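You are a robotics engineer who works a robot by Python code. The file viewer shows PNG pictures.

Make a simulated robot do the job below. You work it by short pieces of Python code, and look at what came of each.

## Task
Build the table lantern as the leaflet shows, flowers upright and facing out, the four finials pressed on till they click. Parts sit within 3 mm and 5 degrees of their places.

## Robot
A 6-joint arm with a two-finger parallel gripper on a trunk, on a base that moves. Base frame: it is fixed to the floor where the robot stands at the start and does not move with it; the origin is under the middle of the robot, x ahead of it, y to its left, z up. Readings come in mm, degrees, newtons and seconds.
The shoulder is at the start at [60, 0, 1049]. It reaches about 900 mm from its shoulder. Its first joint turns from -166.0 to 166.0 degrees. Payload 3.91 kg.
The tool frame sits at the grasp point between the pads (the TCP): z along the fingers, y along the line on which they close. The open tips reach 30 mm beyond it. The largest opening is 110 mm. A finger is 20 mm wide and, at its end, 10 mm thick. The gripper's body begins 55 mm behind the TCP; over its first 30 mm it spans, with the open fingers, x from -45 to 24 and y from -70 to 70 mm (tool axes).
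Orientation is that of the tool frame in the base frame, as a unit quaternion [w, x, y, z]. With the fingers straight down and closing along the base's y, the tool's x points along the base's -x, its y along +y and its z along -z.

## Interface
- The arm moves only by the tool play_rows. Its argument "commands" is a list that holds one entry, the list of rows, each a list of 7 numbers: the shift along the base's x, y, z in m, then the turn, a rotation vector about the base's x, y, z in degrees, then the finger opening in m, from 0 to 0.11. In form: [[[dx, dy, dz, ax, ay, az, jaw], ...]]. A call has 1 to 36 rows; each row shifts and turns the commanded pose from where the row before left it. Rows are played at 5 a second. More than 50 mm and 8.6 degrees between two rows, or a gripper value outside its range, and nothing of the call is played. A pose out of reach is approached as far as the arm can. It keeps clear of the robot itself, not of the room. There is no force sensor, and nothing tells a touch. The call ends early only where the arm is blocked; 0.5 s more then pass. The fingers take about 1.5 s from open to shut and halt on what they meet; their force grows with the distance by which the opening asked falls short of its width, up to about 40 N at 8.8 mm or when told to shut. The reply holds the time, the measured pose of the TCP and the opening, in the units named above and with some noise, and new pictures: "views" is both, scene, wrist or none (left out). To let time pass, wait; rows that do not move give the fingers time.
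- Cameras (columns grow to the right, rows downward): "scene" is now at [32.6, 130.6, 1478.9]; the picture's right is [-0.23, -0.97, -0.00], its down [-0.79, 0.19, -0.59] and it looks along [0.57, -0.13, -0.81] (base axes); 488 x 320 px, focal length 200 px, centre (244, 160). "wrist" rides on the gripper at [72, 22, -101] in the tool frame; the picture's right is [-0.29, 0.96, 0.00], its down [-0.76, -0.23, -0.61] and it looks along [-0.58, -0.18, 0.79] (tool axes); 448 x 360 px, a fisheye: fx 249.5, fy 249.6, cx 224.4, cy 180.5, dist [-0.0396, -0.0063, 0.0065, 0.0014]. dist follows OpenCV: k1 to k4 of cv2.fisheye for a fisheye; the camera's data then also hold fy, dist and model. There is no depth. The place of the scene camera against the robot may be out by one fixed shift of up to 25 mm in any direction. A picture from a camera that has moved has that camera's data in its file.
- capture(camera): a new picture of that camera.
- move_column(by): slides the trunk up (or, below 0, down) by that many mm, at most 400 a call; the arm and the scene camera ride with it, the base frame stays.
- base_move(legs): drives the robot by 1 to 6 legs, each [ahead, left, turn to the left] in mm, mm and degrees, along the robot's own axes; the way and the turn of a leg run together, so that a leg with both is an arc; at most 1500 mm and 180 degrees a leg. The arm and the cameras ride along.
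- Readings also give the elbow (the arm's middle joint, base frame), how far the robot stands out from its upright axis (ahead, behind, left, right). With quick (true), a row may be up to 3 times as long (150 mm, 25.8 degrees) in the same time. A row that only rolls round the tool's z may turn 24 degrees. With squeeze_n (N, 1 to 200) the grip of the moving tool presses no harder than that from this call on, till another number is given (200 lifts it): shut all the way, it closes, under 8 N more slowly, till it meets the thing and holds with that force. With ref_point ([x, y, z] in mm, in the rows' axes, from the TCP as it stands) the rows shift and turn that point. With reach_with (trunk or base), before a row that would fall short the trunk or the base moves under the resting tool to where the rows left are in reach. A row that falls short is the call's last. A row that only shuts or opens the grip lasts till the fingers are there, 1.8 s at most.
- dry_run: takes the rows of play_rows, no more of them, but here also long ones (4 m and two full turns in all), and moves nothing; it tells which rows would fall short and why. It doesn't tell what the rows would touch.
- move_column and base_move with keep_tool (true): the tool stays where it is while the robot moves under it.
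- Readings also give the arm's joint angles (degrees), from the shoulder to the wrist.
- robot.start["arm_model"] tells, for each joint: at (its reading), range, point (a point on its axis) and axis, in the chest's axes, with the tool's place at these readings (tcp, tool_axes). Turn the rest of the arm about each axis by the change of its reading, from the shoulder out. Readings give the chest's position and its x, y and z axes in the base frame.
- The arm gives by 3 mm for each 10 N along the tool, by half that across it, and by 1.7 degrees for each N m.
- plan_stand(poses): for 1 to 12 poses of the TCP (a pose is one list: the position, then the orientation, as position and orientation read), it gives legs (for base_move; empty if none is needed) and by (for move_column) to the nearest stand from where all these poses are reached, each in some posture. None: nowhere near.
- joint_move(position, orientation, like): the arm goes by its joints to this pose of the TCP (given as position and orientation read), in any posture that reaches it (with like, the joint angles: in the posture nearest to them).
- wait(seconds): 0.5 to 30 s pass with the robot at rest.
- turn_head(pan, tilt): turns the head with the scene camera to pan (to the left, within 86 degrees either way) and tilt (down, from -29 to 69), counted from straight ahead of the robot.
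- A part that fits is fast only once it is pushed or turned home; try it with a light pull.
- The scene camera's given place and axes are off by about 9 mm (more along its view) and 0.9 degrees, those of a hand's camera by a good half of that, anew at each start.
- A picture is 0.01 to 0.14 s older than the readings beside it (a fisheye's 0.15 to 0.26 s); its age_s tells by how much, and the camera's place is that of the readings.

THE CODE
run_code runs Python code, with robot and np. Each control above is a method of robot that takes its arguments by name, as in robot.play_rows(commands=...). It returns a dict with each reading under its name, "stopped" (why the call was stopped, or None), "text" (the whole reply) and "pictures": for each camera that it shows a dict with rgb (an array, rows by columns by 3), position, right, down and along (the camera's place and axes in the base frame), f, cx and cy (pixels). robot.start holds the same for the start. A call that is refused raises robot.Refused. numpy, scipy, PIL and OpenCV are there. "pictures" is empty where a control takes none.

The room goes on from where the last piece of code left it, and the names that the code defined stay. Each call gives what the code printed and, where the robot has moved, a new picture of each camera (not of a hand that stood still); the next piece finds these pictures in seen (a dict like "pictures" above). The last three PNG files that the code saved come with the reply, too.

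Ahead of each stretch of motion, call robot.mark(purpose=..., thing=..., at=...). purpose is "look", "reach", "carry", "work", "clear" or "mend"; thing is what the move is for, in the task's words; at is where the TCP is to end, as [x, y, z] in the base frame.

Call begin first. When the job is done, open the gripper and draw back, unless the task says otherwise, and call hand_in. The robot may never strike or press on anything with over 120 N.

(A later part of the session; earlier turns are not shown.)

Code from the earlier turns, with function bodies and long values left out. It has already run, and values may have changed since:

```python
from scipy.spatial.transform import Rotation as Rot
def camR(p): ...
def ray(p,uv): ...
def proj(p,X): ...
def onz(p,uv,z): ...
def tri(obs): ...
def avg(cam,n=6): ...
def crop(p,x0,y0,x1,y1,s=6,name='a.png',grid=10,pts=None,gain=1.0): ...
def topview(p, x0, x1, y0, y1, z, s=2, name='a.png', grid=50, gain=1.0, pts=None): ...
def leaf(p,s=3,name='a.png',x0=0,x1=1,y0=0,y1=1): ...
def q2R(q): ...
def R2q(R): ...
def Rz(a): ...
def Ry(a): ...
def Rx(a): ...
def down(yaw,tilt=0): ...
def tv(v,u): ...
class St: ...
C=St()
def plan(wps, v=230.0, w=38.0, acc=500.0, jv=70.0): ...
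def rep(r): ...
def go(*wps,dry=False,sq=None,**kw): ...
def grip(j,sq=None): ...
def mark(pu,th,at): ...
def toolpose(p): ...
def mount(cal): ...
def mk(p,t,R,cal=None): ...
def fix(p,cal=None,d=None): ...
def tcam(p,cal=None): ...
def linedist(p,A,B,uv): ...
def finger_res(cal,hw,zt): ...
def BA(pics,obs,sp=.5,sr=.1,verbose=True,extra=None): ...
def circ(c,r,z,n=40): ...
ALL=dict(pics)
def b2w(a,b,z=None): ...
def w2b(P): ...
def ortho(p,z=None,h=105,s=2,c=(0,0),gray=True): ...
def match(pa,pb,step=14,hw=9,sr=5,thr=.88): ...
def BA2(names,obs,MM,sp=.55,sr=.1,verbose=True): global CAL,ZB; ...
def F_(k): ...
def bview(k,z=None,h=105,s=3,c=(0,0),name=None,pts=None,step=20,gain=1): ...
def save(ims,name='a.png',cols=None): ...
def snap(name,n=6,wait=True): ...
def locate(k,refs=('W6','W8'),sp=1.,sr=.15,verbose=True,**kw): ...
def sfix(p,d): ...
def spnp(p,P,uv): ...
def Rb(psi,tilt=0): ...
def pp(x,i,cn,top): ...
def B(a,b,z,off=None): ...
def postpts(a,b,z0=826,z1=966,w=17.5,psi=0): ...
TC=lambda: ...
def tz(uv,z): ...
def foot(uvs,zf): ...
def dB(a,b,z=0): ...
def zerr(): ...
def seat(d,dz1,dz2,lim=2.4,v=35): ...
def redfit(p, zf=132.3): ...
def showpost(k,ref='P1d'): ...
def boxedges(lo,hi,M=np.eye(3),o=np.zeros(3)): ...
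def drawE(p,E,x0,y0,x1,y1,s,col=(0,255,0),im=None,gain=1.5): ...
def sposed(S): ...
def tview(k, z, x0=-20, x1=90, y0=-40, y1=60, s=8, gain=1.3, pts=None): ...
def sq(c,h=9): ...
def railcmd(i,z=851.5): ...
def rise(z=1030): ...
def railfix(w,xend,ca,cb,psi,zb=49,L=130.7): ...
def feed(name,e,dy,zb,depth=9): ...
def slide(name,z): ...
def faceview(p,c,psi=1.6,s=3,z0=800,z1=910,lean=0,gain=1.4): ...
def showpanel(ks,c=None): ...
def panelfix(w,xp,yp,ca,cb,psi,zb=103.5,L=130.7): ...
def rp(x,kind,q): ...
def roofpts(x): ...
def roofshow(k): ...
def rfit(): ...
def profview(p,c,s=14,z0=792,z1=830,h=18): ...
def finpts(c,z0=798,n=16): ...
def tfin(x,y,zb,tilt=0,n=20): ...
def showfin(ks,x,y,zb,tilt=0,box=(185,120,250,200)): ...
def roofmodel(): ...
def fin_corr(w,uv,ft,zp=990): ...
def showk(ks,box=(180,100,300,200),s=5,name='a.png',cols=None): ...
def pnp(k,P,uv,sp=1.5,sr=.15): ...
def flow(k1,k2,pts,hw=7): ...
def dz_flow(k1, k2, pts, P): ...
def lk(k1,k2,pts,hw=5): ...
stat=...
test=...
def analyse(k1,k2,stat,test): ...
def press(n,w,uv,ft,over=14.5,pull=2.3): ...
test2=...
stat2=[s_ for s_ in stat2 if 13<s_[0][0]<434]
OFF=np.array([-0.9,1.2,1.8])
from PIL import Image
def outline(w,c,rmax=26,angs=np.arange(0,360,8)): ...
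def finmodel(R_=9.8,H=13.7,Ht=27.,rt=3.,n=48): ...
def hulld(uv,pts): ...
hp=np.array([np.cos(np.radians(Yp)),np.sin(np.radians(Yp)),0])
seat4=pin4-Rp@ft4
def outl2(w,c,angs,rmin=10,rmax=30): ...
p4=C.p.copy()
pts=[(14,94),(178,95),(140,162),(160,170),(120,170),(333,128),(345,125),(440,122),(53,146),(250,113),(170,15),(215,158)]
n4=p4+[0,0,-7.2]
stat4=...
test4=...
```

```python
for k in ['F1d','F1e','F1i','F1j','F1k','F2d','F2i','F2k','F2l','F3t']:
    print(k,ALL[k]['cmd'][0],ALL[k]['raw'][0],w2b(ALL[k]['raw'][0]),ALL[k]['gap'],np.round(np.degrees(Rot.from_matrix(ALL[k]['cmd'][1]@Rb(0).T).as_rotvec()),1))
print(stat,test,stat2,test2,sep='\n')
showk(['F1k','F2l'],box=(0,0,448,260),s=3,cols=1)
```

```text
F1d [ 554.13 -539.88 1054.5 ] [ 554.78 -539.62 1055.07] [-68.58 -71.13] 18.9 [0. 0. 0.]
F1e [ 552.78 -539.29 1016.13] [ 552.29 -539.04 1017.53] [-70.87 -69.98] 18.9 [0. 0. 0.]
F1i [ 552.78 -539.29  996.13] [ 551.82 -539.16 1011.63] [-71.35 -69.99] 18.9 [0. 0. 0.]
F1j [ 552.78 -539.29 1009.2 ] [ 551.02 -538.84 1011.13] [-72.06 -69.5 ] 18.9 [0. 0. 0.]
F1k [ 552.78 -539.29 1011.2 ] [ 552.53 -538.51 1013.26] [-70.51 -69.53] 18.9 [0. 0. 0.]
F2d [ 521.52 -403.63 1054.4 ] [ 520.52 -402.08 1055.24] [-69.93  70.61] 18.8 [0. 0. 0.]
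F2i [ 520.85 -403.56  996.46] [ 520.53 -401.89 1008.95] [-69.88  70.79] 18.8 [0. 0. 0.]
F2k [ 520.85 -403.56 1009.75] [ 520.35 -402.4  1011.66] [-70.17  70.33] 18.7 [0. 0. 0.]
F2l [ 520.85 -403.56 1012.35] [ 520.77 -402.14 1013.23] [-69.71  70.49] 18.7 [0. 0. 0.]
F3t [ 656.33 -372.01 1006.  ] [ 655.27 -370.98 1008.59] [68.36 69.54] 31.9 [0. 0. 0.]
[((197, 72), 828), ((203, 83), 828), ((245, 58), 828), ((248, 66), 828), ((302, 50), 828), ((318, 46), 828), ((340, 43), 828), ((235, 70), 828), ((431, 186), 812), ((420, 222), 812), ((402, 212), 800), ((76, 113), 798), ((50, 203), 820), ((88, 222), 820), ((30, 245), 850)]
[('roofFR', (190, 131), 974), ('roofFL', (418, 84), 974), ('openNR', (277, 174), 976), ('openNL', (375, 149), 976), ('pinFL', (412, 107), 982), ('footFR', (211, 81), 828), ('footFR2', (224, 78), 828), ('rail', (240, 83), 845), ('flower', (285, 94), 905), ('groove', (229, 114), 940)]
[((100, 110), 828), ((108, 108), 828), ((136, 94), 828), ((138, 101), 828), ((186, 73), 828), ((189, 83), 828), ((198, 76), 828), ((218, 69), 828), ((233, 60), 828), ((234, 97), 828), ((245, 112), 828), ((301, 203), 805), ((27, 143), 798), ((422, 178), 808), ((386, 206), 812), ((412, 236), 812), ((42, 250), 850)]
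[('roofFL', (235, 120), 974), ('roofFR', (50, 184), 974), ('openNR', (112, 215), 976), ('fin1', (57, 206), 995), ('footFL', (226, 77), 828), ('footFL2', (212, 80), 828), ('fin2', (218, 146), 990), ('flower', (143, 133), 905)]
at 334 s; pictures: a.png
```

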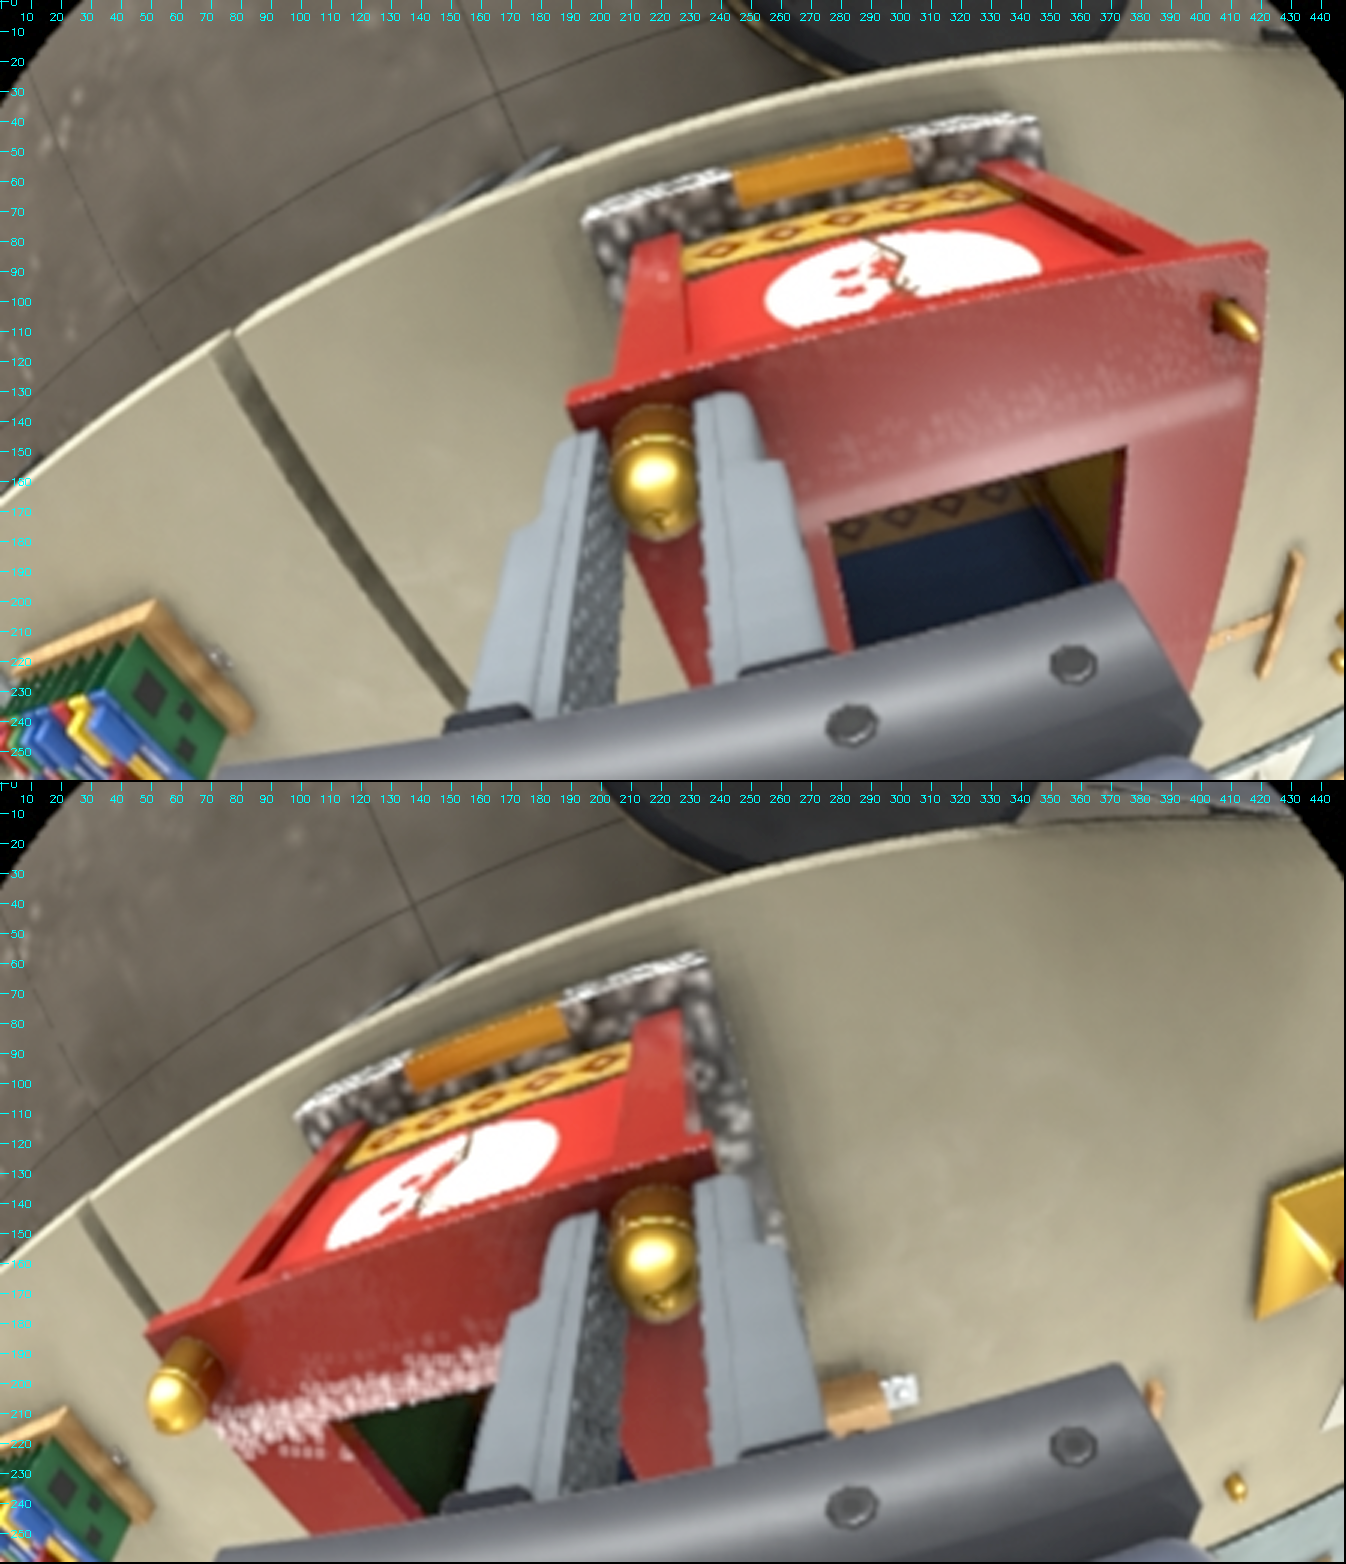

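```python
go(dict(p=n4+[0,0,-0.5],v=20))
mark('clear','finial',n4+[0,0,45])
go(dict(j=31),sq=40)
x1=np.array([552.8,-539.6,1009.8])
mark('reach','finial',x1+OFF)
go(dict(p=n4+[-4,3,50],r=18,v=130),dict(p=x1+[6,2,48],R=Rb(0),r=18),dict(p=x1+[0,0,30],r=5,v=110),dict(p=x1,v=80))
snap('F1m',8)
showk(['F1j','F1m'],box=(170,100,270,200),s=7)
```

```text
t 334.6 pos [682.8, -500.7, 1012.3] err [-0.79  0.77  5.02] rot err [0.12 0.15 0.36] gap 19.1 J [52.5, 24.4, 0.0, 99.7, 0.9, 20.9, -1.3] chest z 1047.8  
t 336.6 pos [682.8, -500.5, 1009.8] err [-0.79  0.97  2.52] rot err [-0.03  0.05  0.3 ] gap 31.0 J [52.4, 24.6, 0.0, 99.8, 0.8, 20.7, -1.2] chest z 1047.7  
t 340.1 pos [551.5, -538.1, 1010.3] err [-1.3  1.5  0.5] rot err [0.21 0.14 0.23] gap 31.0 J [66.9, 27.6, 0.0, 87.3, -0.1, 65.2, -65.4] chest z 1047.7  
F1m cam-cmd [-0.68  1.25  1.61] read-cmd [-1.1  1.6  0.7] [0.06 0.22 0.26]
at 341 s; pictures: scene, wrist, a.png
```

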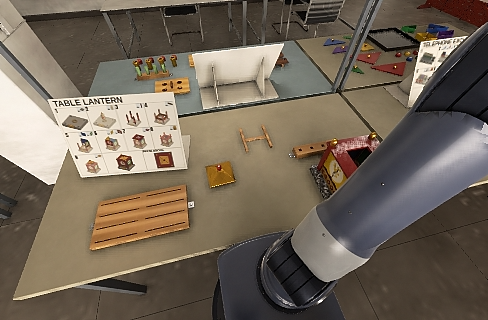

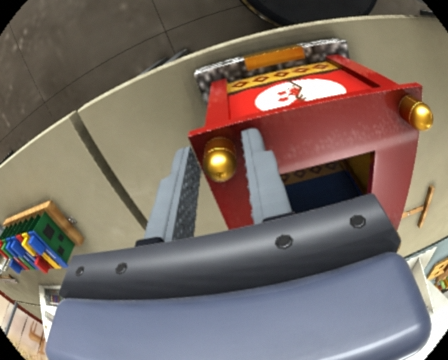

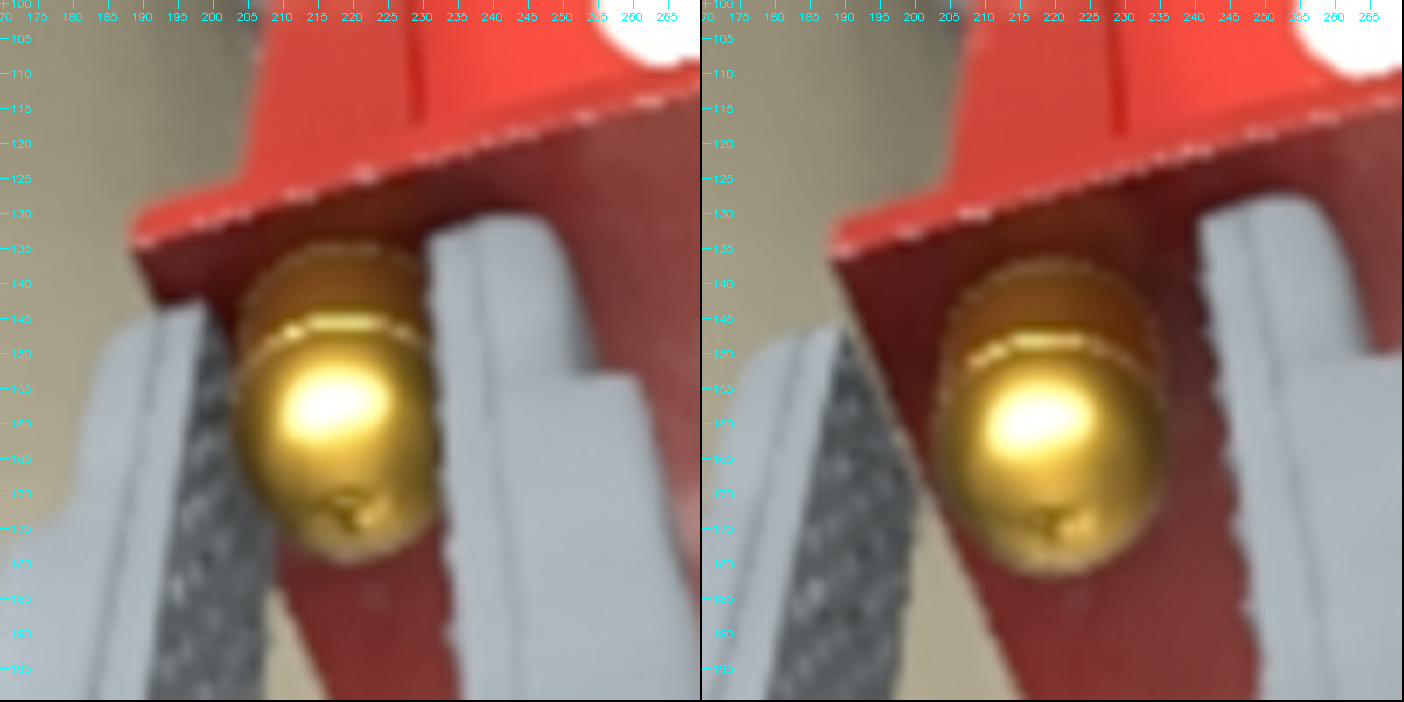

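```python
mark('work','finial',x1+OFF+[0,0,2])
grip(0,sq=2)
snap('F1n',10)
go(dict(p=x1+[0,0,1.9],v=12))
snap('F1o',10)
test1=[('roofFR',(191,134),976),('roofFL',(418,86),976),('openNR',(278,176),977),('openNL',(375,151),977),('fin2',(420,116),995),('footFR',(211,81),828),('footFR2',(224,78),828),('rail',(240,83),845),('flower',(285,94),905),('groove',(229,116),940),('fin1',(218,148),990)]
analyse('F1n','F1o',stat,test1)
showk(['F1n','F1o'],box=(170,100,270,200),s=7)
```

```text
t 341.8 pos [551.5, -538.3, 1010.6] err [-1.3  1.3  0.8] rot err [0.21 0.14 0.23] gap 19.6 J [66.9, 27.6, 0.0, 87.2, -0.1, 65.3, -65.4] chest z 1047.7  
F1n cam-cmd [-1.62  0.    2.56] read-cmd [-1.2  1.1  0.8] [-0.    0.18  0.23]
t 342.7 pos [551.6, -539.9, 1012.2] err [-1.2 -0.3  0.5] rot err [0.2  0.25 0.23] gap 19.8 J [66.9, 27.7, 0.0, 86.9, -0.1, 65.6, -65.4] chest z 1047.6  
F1o cam-cmd [-1.15 -0.31  0.33] read-cmd [-1.2 -0.4  0.7] [-0.01  0.21  0.31]
F1n F1o hand moved [ 0.07 -0.2   0.74  0.04 -0.    0.  ] +- [0.09 0.07 0.1 ] rms 1.4
   roofFR flow [0.37 0.03] if still [ 0.38 -0.65] resid [-0.01  0.68] +- [0.09 0.06] per mm up [-0.17  0.72]
   roofFL flow [-0.06 -0.3 ] if still [-0.53 -0.44] resid [0.47 0.14] +- [0.06 0.05] per mm up [0.82 0.46]
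   openNR flow [ 0.1  -0.27] if still [ 0.05 -0.75] resid [0.05 0.49] +- [0.04 0.02] per mm up [0.26 0.85]
   openNL flow [-0.14 -0.4 ] if still [-0.31 -0.66] resid [0.17 0.26] +- [0.03 0.04] per mm up [0.62 0.7 ]
   fin2 flow [-0.32 -0.59] if still [-0.53 -0.61] resid [0.21 0.02] +- [0.03 0.04] per mm up [0.86 0.65]
   footFR flow [ 0.13 -0.2 ] if still [ 0.07 -0.21] resid [0.06 0.01] +- [0.02 0.02] per mm up [-0.03  0.2 ]
   footFR2 flow [ 0.15 -0.14] if still [ 0.04 -0.21] resid [0.11 0.07] +- [0.02 0.02] per mm up [0.01 0.19]
   rail flow [ 0.1  -0.31] if still [ 0.01 -0.24] resid [ 0.09 -0.08] +- [0.08 0.03] per mm up [0.06 0.22]
   flower flow [-0.19 -0.28] if still [-0.07 -0.34] resid [-0.12  0.06] +- [0.04 0.03] per mm up [0.26 0.33]
   groove flow [ 0.14 -0.02] if still [ 0.16 -0.47] resid [-0.02  0.45] +- [0.04 0.08] per mm up [0.04 0.5 ]
   fin1 flow [-0.08  0.01] if still [ 0.33 -0.77] resid [-0.41  0.78] +- [0.02 0.01] per mm up [-0.02  0.87]
at 343 s; pictures: scene, wrist, a.png
```

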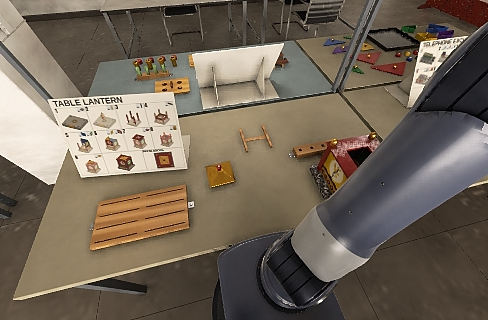

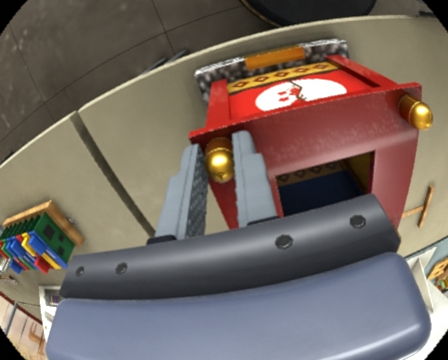

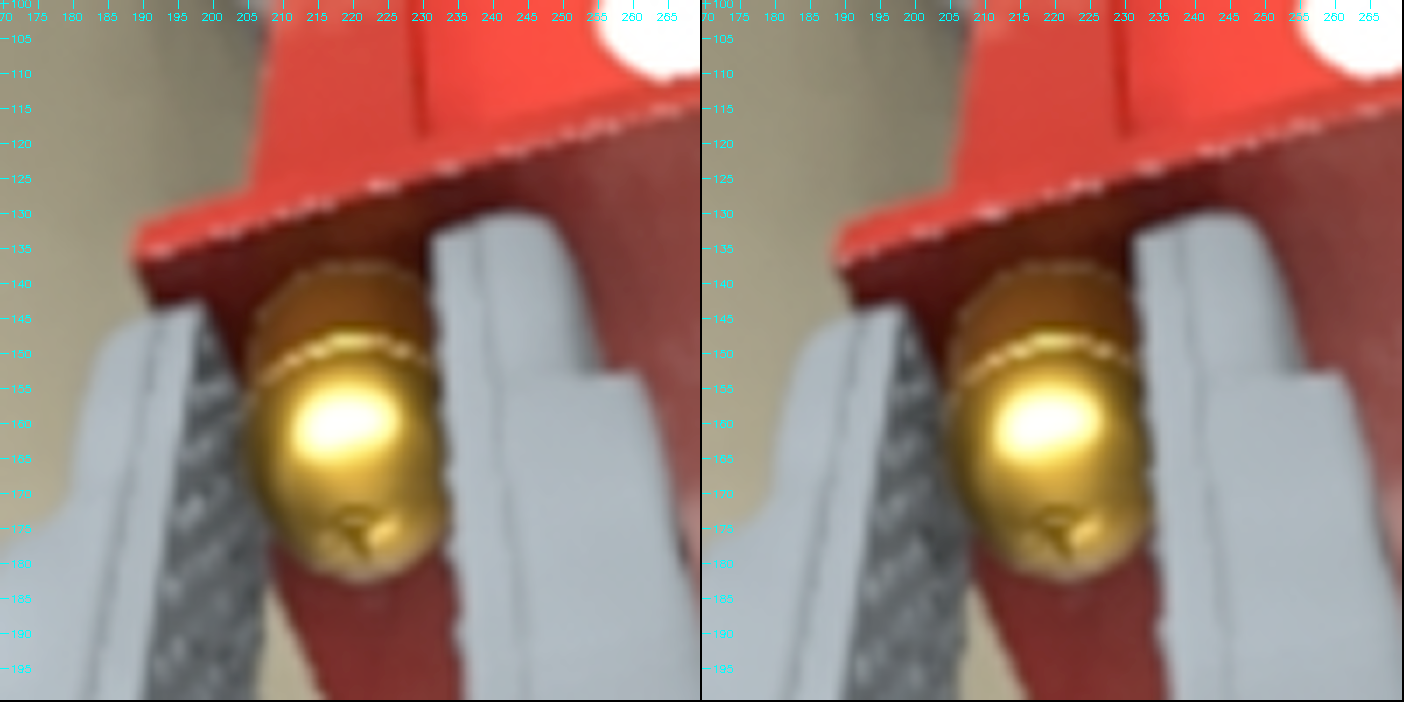

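```python
go(dict(p=x1+[0,0,-0.5],v=15))
x2=np.array([521.3,-403.6,1009.8])
mark('clear','finial',x1+OFF+[0,0,40])
go(dict(j=31),sq=40)
mark('reach','finial',x2+OFF)
go(dict(p=x1+[0,0,46],r=14,v=130),dict(p=x2+[0,0,46],r=14),dict(p=x2,v=90))
snap('F2m',6)
showk(['F2k','F2m'],box=(170,100,270,200),s=7)
```

```text
t 343.8 pos [551.4, -539.5, 1011.5] err [-1.4  0.1  2.2] rot err [0.2  0.25 0.23] gap 19.8 J [66.9, 27.8, 0.0, 87.0, -0.2, 65.4, -65.4] chest z 1047.7  
t 345.9 pos [550.9, -539.5, 1011.4] err [-1.9  0.1  2.1] rot err [0.23 0.03 0.23] gap 31.3 J [67.0, 27.7, 0.0, 87.1, 0.0, 65.3, -65.6] chest z 1047.7  
t 348.3 pos [519.9, -402.5, 1012.2] err [-1.4  1.1  2.4] rot err [0.23 0.03 0.23] gap 31.3 J [56.1, 10.8, 0.0, 109.2, 0.0, 60.2, -54.7] chest z 1047.7  
F2m cam-cmd [-0.9   0.21  2.61] read-cmd [-1.5  1.2  2.1] [0.06 0.06 0.3 ]
at 349 s; pictures: scene, wrist, a.png
```

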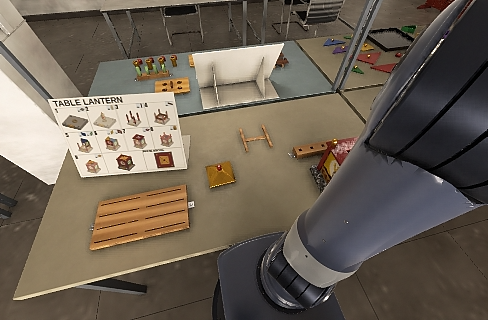

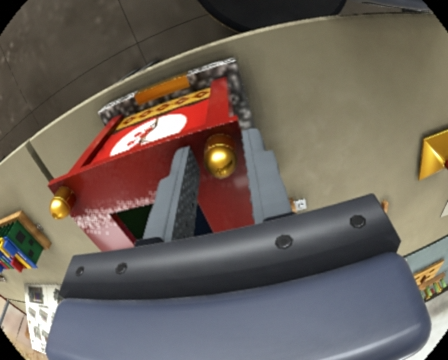

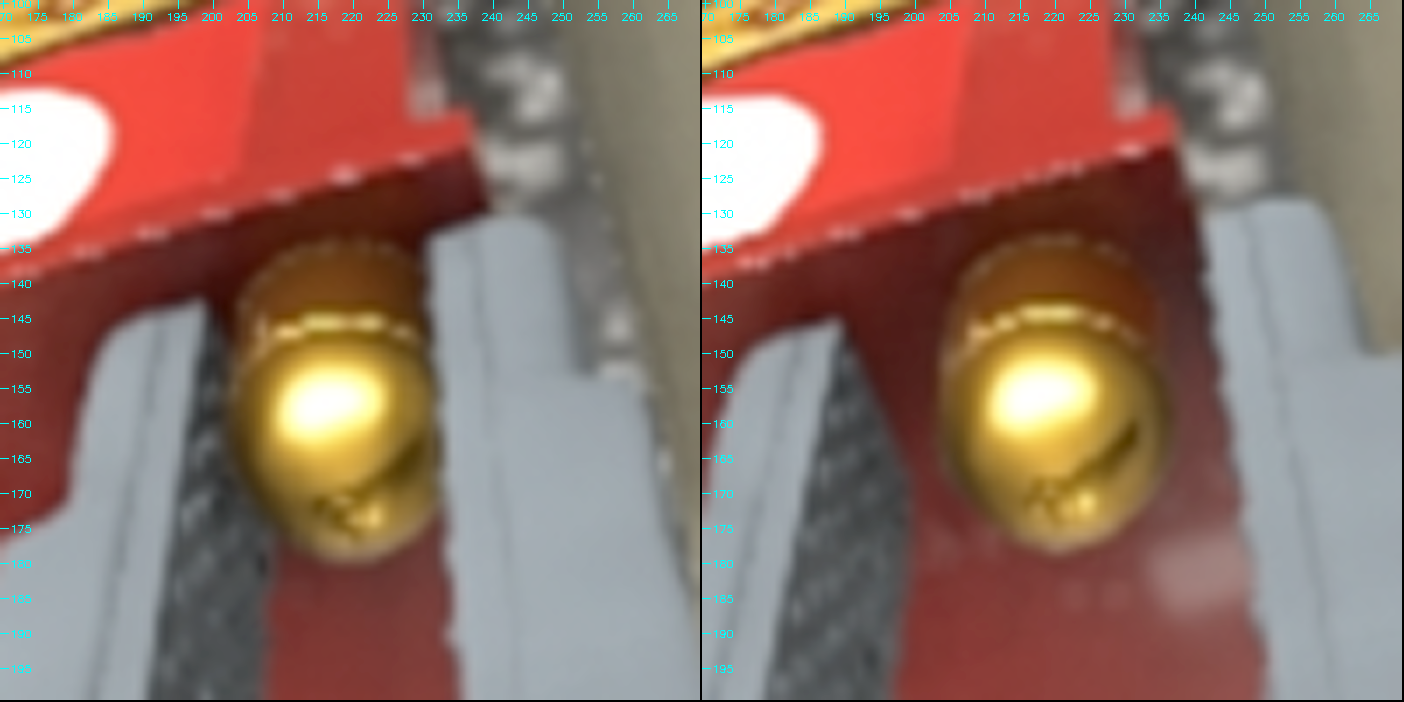

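```python
mark('work','finial',x2+OFF+[0,0,2])
grip(0,sq=2)
snap('F2n',10)
go(dict(p=x2+[0,0,1.9],v=12))
snap('F2o',10)
analyse('F2n','F2o',stat2,test2)
showk(['F2n','F2o'],box=(170,100,270,200),s=7)
```

```text
t 349.9 pos [519.9, -402.4, 1012.3] err [-1.4  1.2  2.5] rot err [0.23 0.03 0.23] gap 19.8 J [56.1, 10.8, 0.0, 109.2, 0.0, 60.2, -54.7] chest z 1047.7  
F2n cam-cmd [-0.84  0.13  3.08] read-cmd [-1.4  1.2  2.5] [0.08 0.09 0.3 ]
t 350.8 pos [519.9, -402.3, 1012.6] err [-1.4  1.3  0.9] rot err [0.21 0.14 0.23] gap 19.8 J [56.1, 10.7, 0.0, 109.1, 0.0, 60.3, -54.7] chest z 1047.6  
F2o cam-cmd [-1.76  1.15  1.21] read-cmd [-0.9  0.5  1.3] [0.19 0.21 0.24]
F2n F2o hand moved [-0.07  0.05  0.42  0.01 -0.    0.01] +- [0.11 0.06 0.11] rms 1.1
   roofFL flow [-0.06 -0.08] if still [-0.12 -0.16] resid [0.06 0.08] +- [0.02 0.02] per mm up [0.08 0.65]
   roofFR flow [ 0.06 -0.07] if still [ 0.18 -0.22] resid [-0.12  0.14] +- [0.02 0.02] per mm up [-0.51  0.7 ]
   openNR flow [-0.09  0.06] if still [ 0.1  -0.27] resid [-0.19  0.33] +- [0.08 0.07] per mm up [-0.34  0.82]
   fin1 flow [ 0.16 -0.26] if still [ 0.18 -0.27] resid [-0.02  0.01] +- [0.02 0.02] per mm up [-0.51  0.84]
   footFL flow [ 0.03 -0.22] if still [-0.08 -0.02] resid [ 0.12 -0.2 ] +- [0.03 0.03] per mm up [0.02 0.19]
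   footFL2 flow [-0.02 -0.1 ] if still [-0.06 -0.02] resid [ 0.04 -0.08] +- [0.04 0.03] per mm up [-0.03  0.2 ]
   fin2 flow [ 0.01 -0.  ] if still [-0.08 -0.25] resid [0.09 0.24] +- [0.01 0.  ] per mm up [-0.02  0.86]
   flower flow [ 0.02 -0.08] if still [ 0.05 -0.12] resid [-0.03  0.04] +- [0.04 0.04] per mm up [-0.27  0.46]
at 351 s; pictures: scene, wrist, a.png
```

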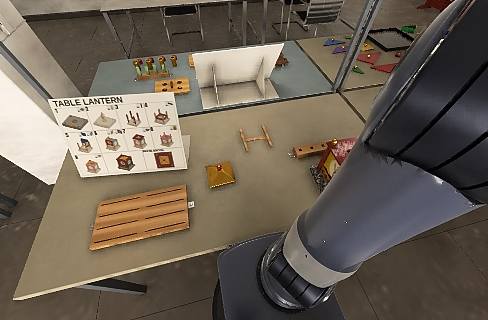

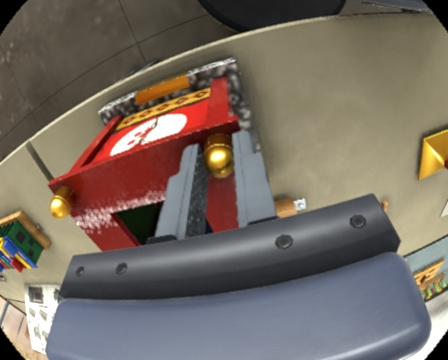

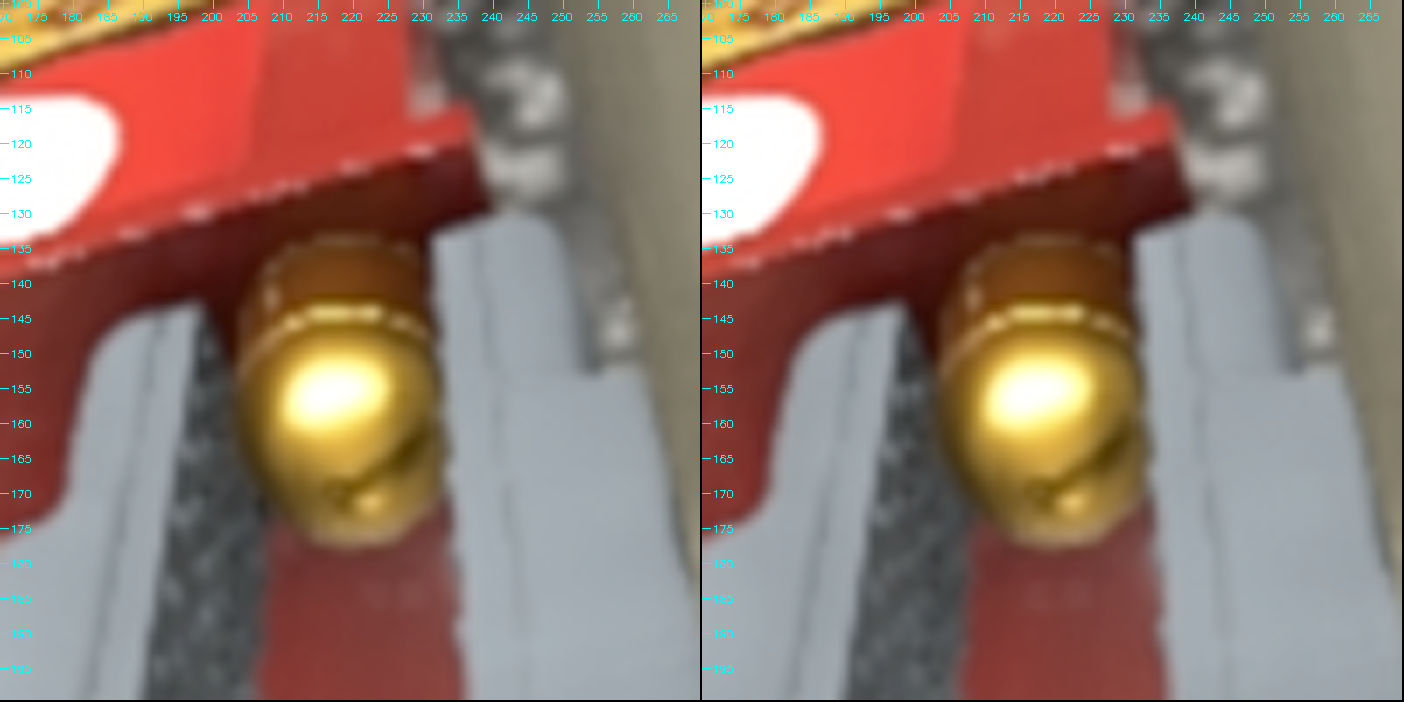

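```python
go(dict(p=x2+[0,0,3.0],v=12))
snap('F2p',10)
analyse('F2n','F2p',stat2,test2)
showk(['F2n','F2p'],box=(170,100,270,200),s=7)
```

```text
t 351.6 pos [519.3, -403.1, 1014.6] err [-2.   0.5  1.8] rot err [0.21 0.14 0.23] gap 19.8 J [56.1, 10.6, 0.0, 109.0, 0.0, 60.5, -54.7] chest z 1047.6  
F2p cam-cmd [0.14 0.62 1.99] read-cmd [-1.9  0.5  1.8] [0.12 0.15 0.31]
F2n F2p hand moved [ 0.41 -0.07  1.5   0.06  0.1  -0.01] +- [0.13 0.08 0.12] rms 1.9
   roofFL flow [-0.03 -0.14] if still [-0.11 -1.49] resid [0.08 1.36] +- [0.08 0.07] per mm up [0.08 0.63]
   roofFR flow [ 0.41 -0.61] if still [ 0.55 -1.19] resid [-0.14  0.58] +- [0.03 0.03] per mm up [-0.51  0.7 ]
   openNR flow [ 0.13 -0.3 ] if still [ 0.36 -1.33] resid [-0.23  1.03] +- [0.23 0.14] per mm up [-0.34  0.81]
   fin1 flow [ 0.38 -0.84] if still [ 0.53 -1.41] resid [-0.15  0.58] +- [0.01 0.02] per mm up [-0.51  0.83]
   footFL flow [ 0.11 -0.59] if still [-0.14 -0.35] resid [ 0.24 -0.24] +- [0.04 0.04] per mm up [0.02 0.19]
   footFL2 flow [ 0.07 -0.38] if still [-0.07 -0.36] resid [ 0.14 -0.02] +- [0.05 0.04] per mm up [-0.03  0.2 ]
   fin2 flow [-0.3   0.04] if still [ 0.05 -1.85] resid [-0.35  1.89] +- [0.04 0.02] per mm up [-0.02  0.84]
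   flower flow [-0.17 -0.33] if still [ 0.29 -0.82] resid [-0.46  0.49] +- [0.05 0.04] per mm up [-0.27  0.46]
at 352 s; pictures: scene, wrist, a.png
```

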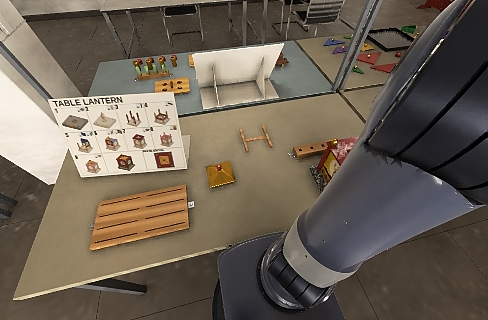

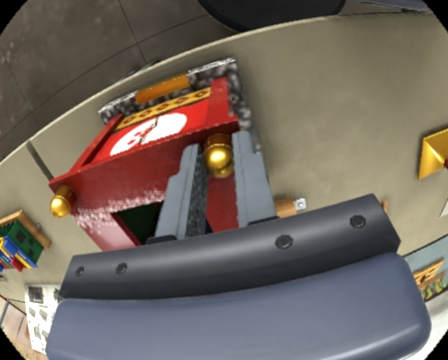

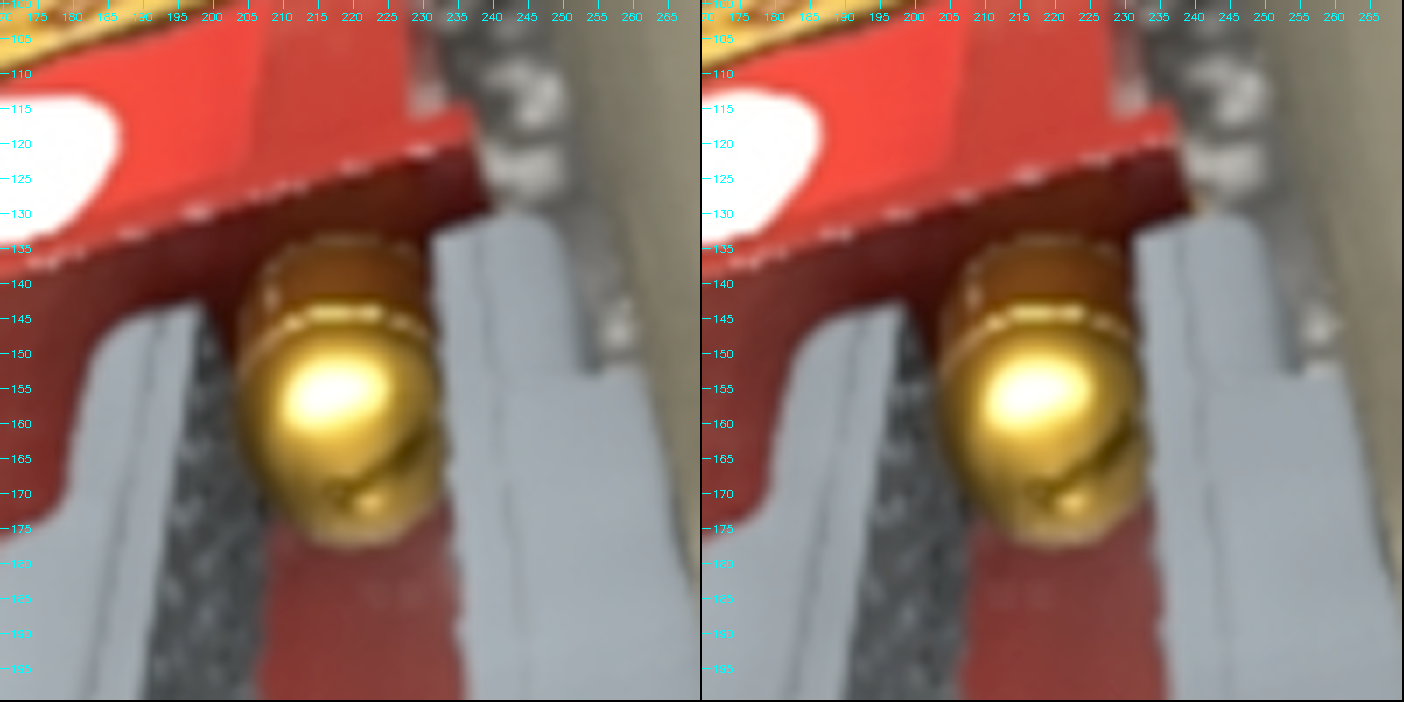

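```python
go(dict(p=x2+[0,0,-1.5],v=15))
mark('clear','finial',x2+OFF+[0,0,40])
go(dict(p=x2+[0,0,-0.5],j=31),sq=40)
snap('F2q',8)
analyse('F2m','F2q',stat2,test2)
S=sposed(avg('scene',10))
crop(S,195,150,245,200,16,'a.png',grid=5)
capk=[k for k in ALL if k[0] in 'FTRY' and (lambda uv:(uv[:,0]>15).all() and (uv[:,0]<435).all() and (uv[:,1]>10).all() and (uv[:,1]<200).all())(proj(F_(k),np.array([[573.4,56.2,808],[605.1,-36.8,808],[702,-6.9,808],[670,87,808],[637.7,24.6,870]])))]
print([(k,np.round(np.linalg.norm(F_(k)['position']-[637,25,830]))) for k in capk])
```

```text
t 353.1 pos [520.4, -403.8, 1012.7] err [-0.9 -0.2  4.4] rot err [0.23 0.03 0.23] gap 19.6 J [56.0, 10.9, 0.0, 109.2, 0.0, 60.0, -54.6] chest z 1047.7  
t 355.2 pos [522.0, -403.2, 1011.8] err [0.7 0.4 2.5] rot err [0.11 0.01 0.23] gap 31.0 J [56.0, 10.9, 0.0, 109.3, 0.0, 59.8, -54.6] chest z 1047.7  
F2q cam-cmd [-1.42  1.01  2.32] read-cmd [0.7 0.4 2.4] [0.07 0.13 0.37]
F2m F2q hand moved [ 0.5   0.23 -0.94 -0.04  0.02  0.02] +- [0.1  0.07 0.12] rms 1.3
   roofFL flow [-0.04 -0.  ] if still [-0.28 -0.09] resid [0.24 0.09] +- [0.08 0.08] per mm up [0.08 0.66]
   roofFR flow [-0.72  0.07] if still [-0.83  0.11] resid [ 0.11 -0.04] +- [0.04 0.03] per mm up [-0.51  0.71]
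   openNR flow [-0.44  0.25] if still [-0.74  0.3 ] resid [ 0.29 -0.05] +- [0.07 0.05] per mm up [-0.35  0.83]
   fin1 flow [-1.13  0.18] if still [-0.91  0.22] resid [-0.22 -0.04] +- [0.03 0.03] per mm up [-0.51  0.85]
   footFL flow [-0.12 -0.13] if still [-0.09 -0.17] resid [-0.03  0.04] +- [0.03 0.03] per mm up [0.01 0.19]
   footFL2 flow [-0.07 -0.29] if still [-0.14 -0.16] resid [ 0.07 -0.13] +- [0.04 0.03] per mm up [-0.03  0.2 ]
   fin2 flow [-1.24  1.25] if still [-0.45  0.09] resid [-0.79  1.16] +- [0.13 0.05] per mm up [-0.02  0.87]
   flower flow [-0.73  0.31] if still [-0.5  -0.02] resid [-0.23  0.33] +- [0.08 0.07] per mm up [-0.28  0.47]
[]
at 356 s; pictures: scene, wrist, a.png
```

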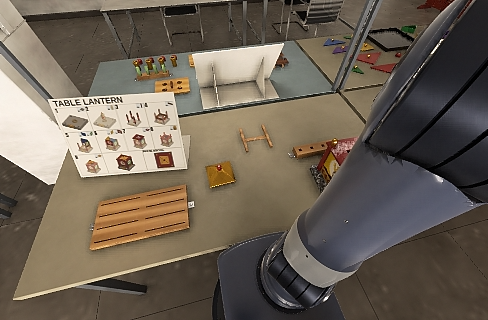

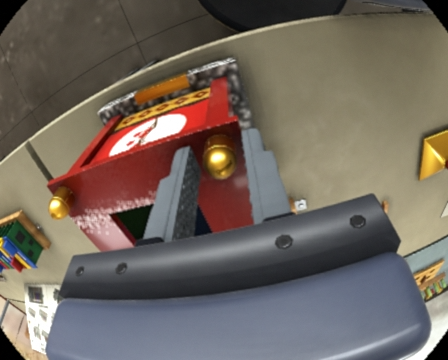

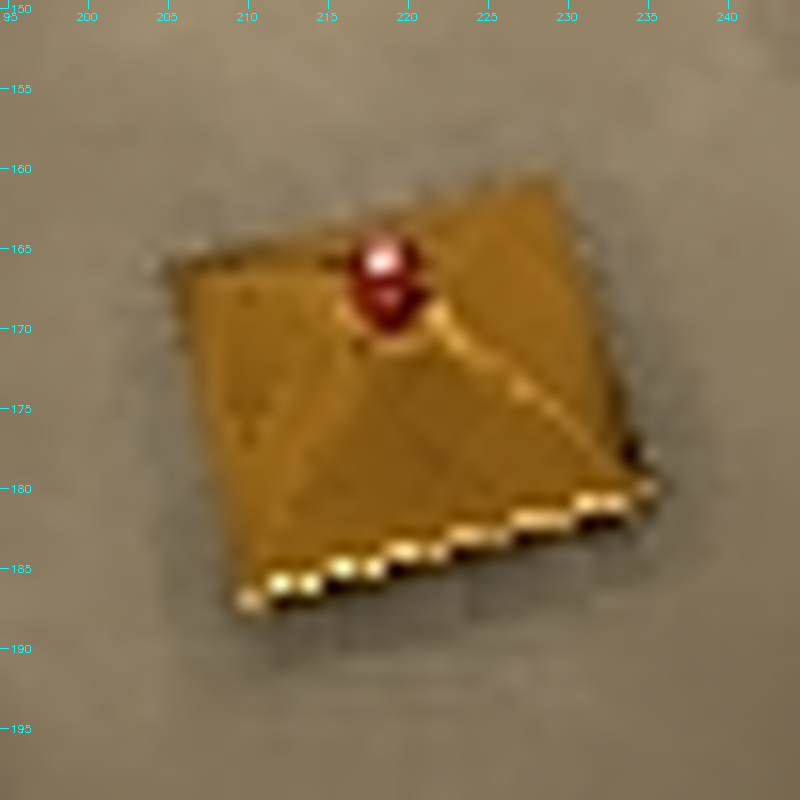

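```python
save([crop(ALL[k],195,110,245,185,9,None,grid=5,gain=1.7) for k in('F2k','F2m','F2p','F2q')])
```

```text
at 356 s; pictures: a.png
```

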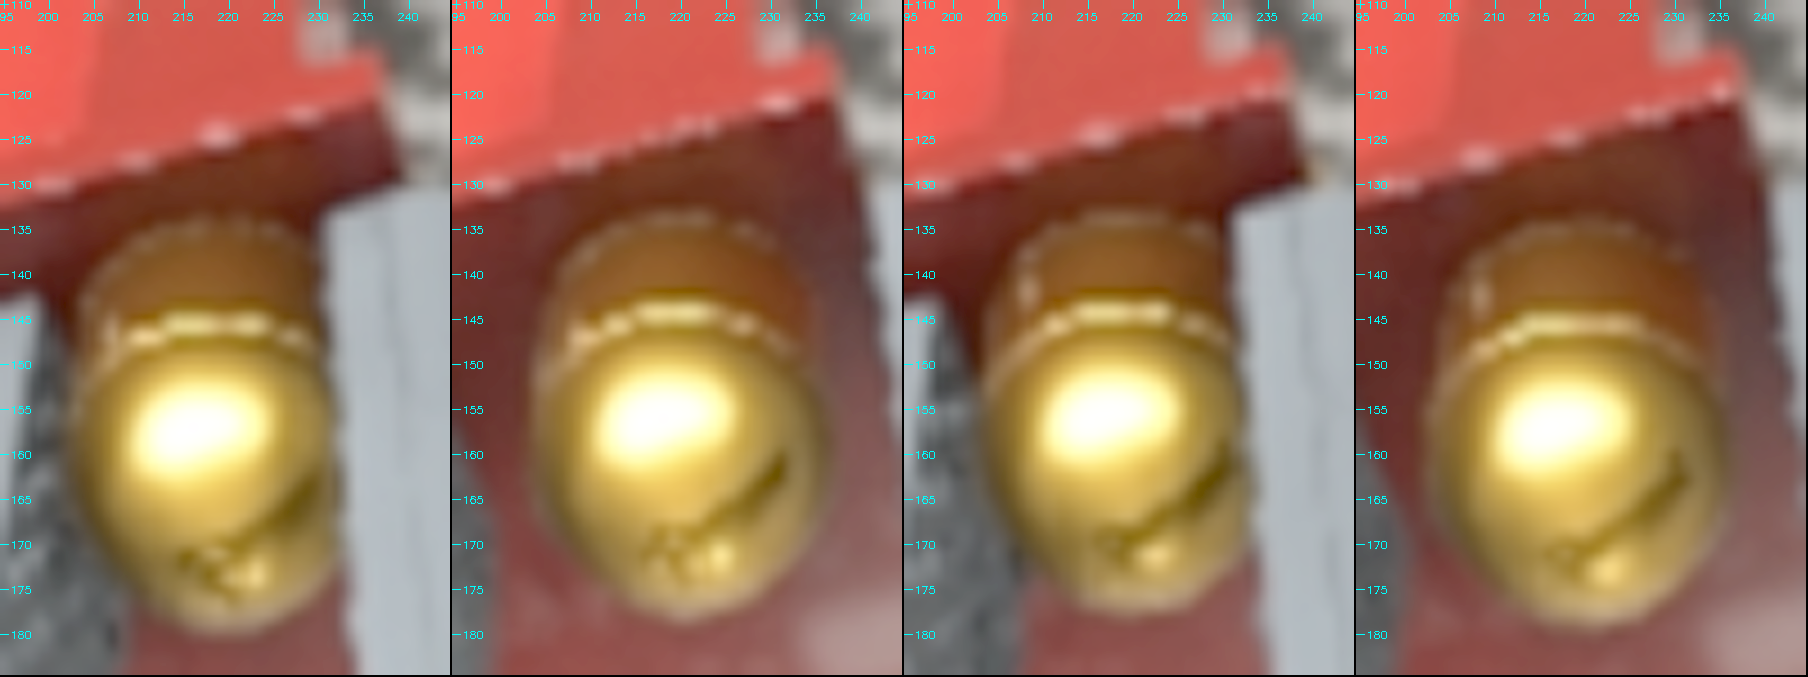

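```python
cc=np.array([637.7,24.6]);cyaw=18.
mark('reach','cap',[*cc,880])
path=[dict(p=x2+[0,0,52],r=16,v=140),dict(p=[585,-170,1050],R=down(16),j=40,r=90),dict(p=[*(cc+[0,-6]),985],R=down(cyaw),j=44,r=35),dict(p=[*cc,938],v=130)]
go(*path)
snap('Ca',8)
w=F_('Ca')
Image.fromarray(crop(w,0,0,448,360,3,None,grid=20,gain=1.1)).save('w.png')
```

```text
t 359.8 pos [637.5, 24.9, 940.3] err [-0.2  0.3  2.3] rot err [0.1  0.13 0.06] gap 43.0 J [-16.9, 32.0, 0.0, 95.0, 0.1, 52.9, 14.1] chest z 1049.9  
Ca cam-cmd [-1.11  1.33  3.09] read-cmd [-0.6  0.5  2.4] [-0.    0.01 -0.05]
at 360 s; pictures: scene, wrist, w.png
```

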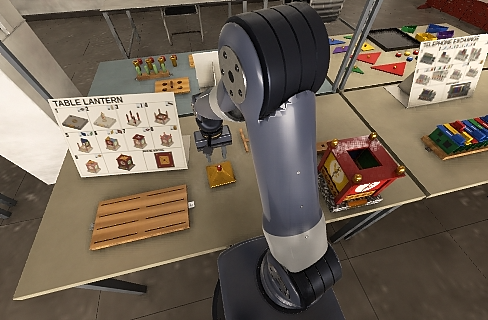

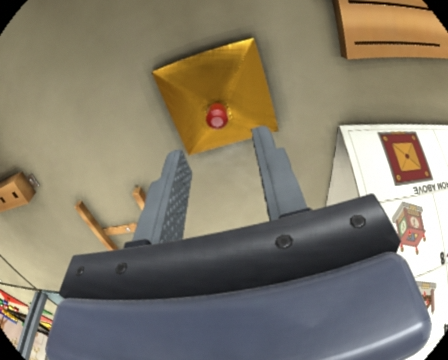

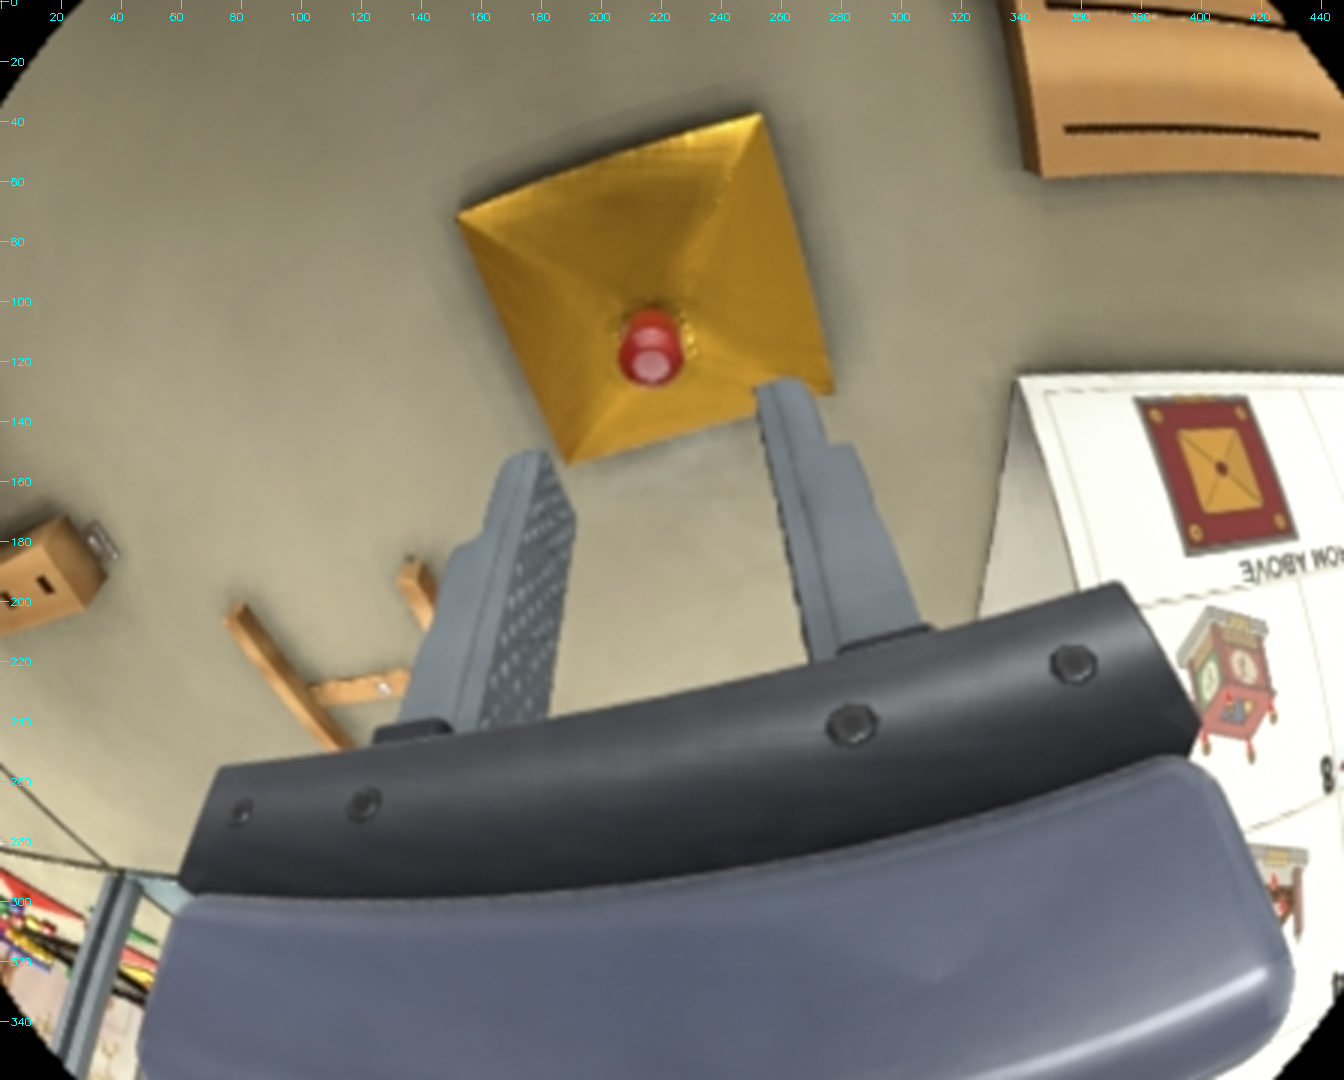

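```python
save([crop(w,140,58,170,88,12,None,grid=5),crop(w,238,25,268,55,12,None,grid=5),crop(w,262,115,292,145,12,None,grid=5),crop(w,175,138,205,168,12,None,grid=5),crop(w,197,92,237,135,9,None,grid=5)],cols=3)
cn=np.array([(152.3,71.5),(253.8,37.2),(277.8,130.2),(188.8,154.6)])
for z in(800,804,808,812):
    P=onz(w,cn,z);e=np.roll(P,-1,0)-P;print(z,P.mean(0),np.linalg.norm(e,axis=1),(np.degrees(np.arctan2(e[:,1],e[:,0]))+45)%90-45)
# earlier pictures that show the cap
cw=onz(w,cn,808);good=[]
for k in ALL:
    if k=='Ca':continue
    ww=F_(k);uv=proj(ww,np.vstack([cw,[*cw.mean(0)[:2],860]]))
    lim=260-(uv[:,0]-70)*.2
    if ((np.hypot(uv[:,0]-224,uv[:,1]-180)<255)&(uv[:,0]>5)&(uv[:,0]<443)&(uv[:,1]>5)&(uv[:,1]<lim)).sum()>=4: good.append((k,int(np.linalg.norm(ww['position']-[637,25,830])),int(ww['position'][2])))
print(good)
```

```text
800 [641.15  22.78 800.  ] [104.21 104.72 103.82 103.79] [18.71 17.81 18.2  18.03]
804 [639.79  22.84 804.  ] [102.49 102.99 102.11 102.07] [18.71 17.81 18.2  18.03]
808 [638.43  22.89 808.  ] [100.77 101.27 100.39 100.36] [18.71 17.81 18.2  18.03]
812 [637.07  22.94 812.  ] [99.05 99.54 98.68 98.65] [18.71 17.81 18.2  18.03]
[('W3', 281, 1035), ('Yd', 564, 1203), ('F2d', 566, 1156)]
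at 360 s; pictures: a.png
```

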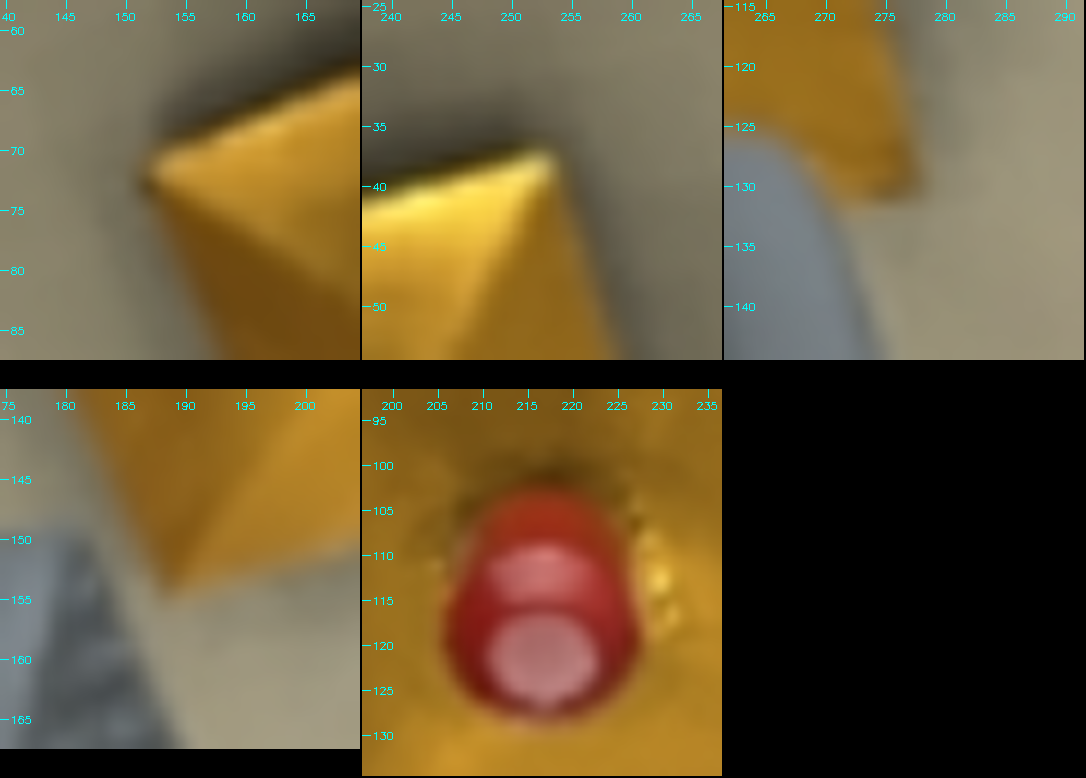

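```python
ims=[]
for k in('W3','Yd','F2d','F2m'):
    ww=F_(k);uv=proj(ww,np.vstack([cw,[*cw.mean(0)[:2],870]]));lo=np.maximum(uv.min(0)-14,0).astype(int);hi=np.minimum(uv.max(0)+14,[448,360]).astype(int)
    sc=int(min(800/(hi[0]-lo[0]),600/(hi[1]-lo[1])))
    ax=proj(ww,np.array([[*cw.mean(0)[:2],z] for z in(840,850,860,870)]))
    ims.append(crop(ww,lo[0],lo[1],hi[0],hi[1],sc,None,grid=5 if sc>6 else 10,gain=1.3,pts=np.vstack([uv[:4],ax])));print(k,ww['position'])
save(ims,cols=2)
ax=np.array([[*cw.mean(0)[:2],z] for z in(830,840,850,860,870)]);print(proj(w,ax))
```

```text
W3 [ 448.65   64.7  1035.81]
Yd [ 509.83 -379.13 1203.43]
F2d [ 442.3  -395.42 1156.41]
F2m [ 442.3  -396.8  1113.68]
[[217.54 107.4 ]
 [217.37 111.39]
 [217.18 115.75]
 [216.97 120.51]
 [216.75 125.74]]
at 360 s; pictures: a.png
```

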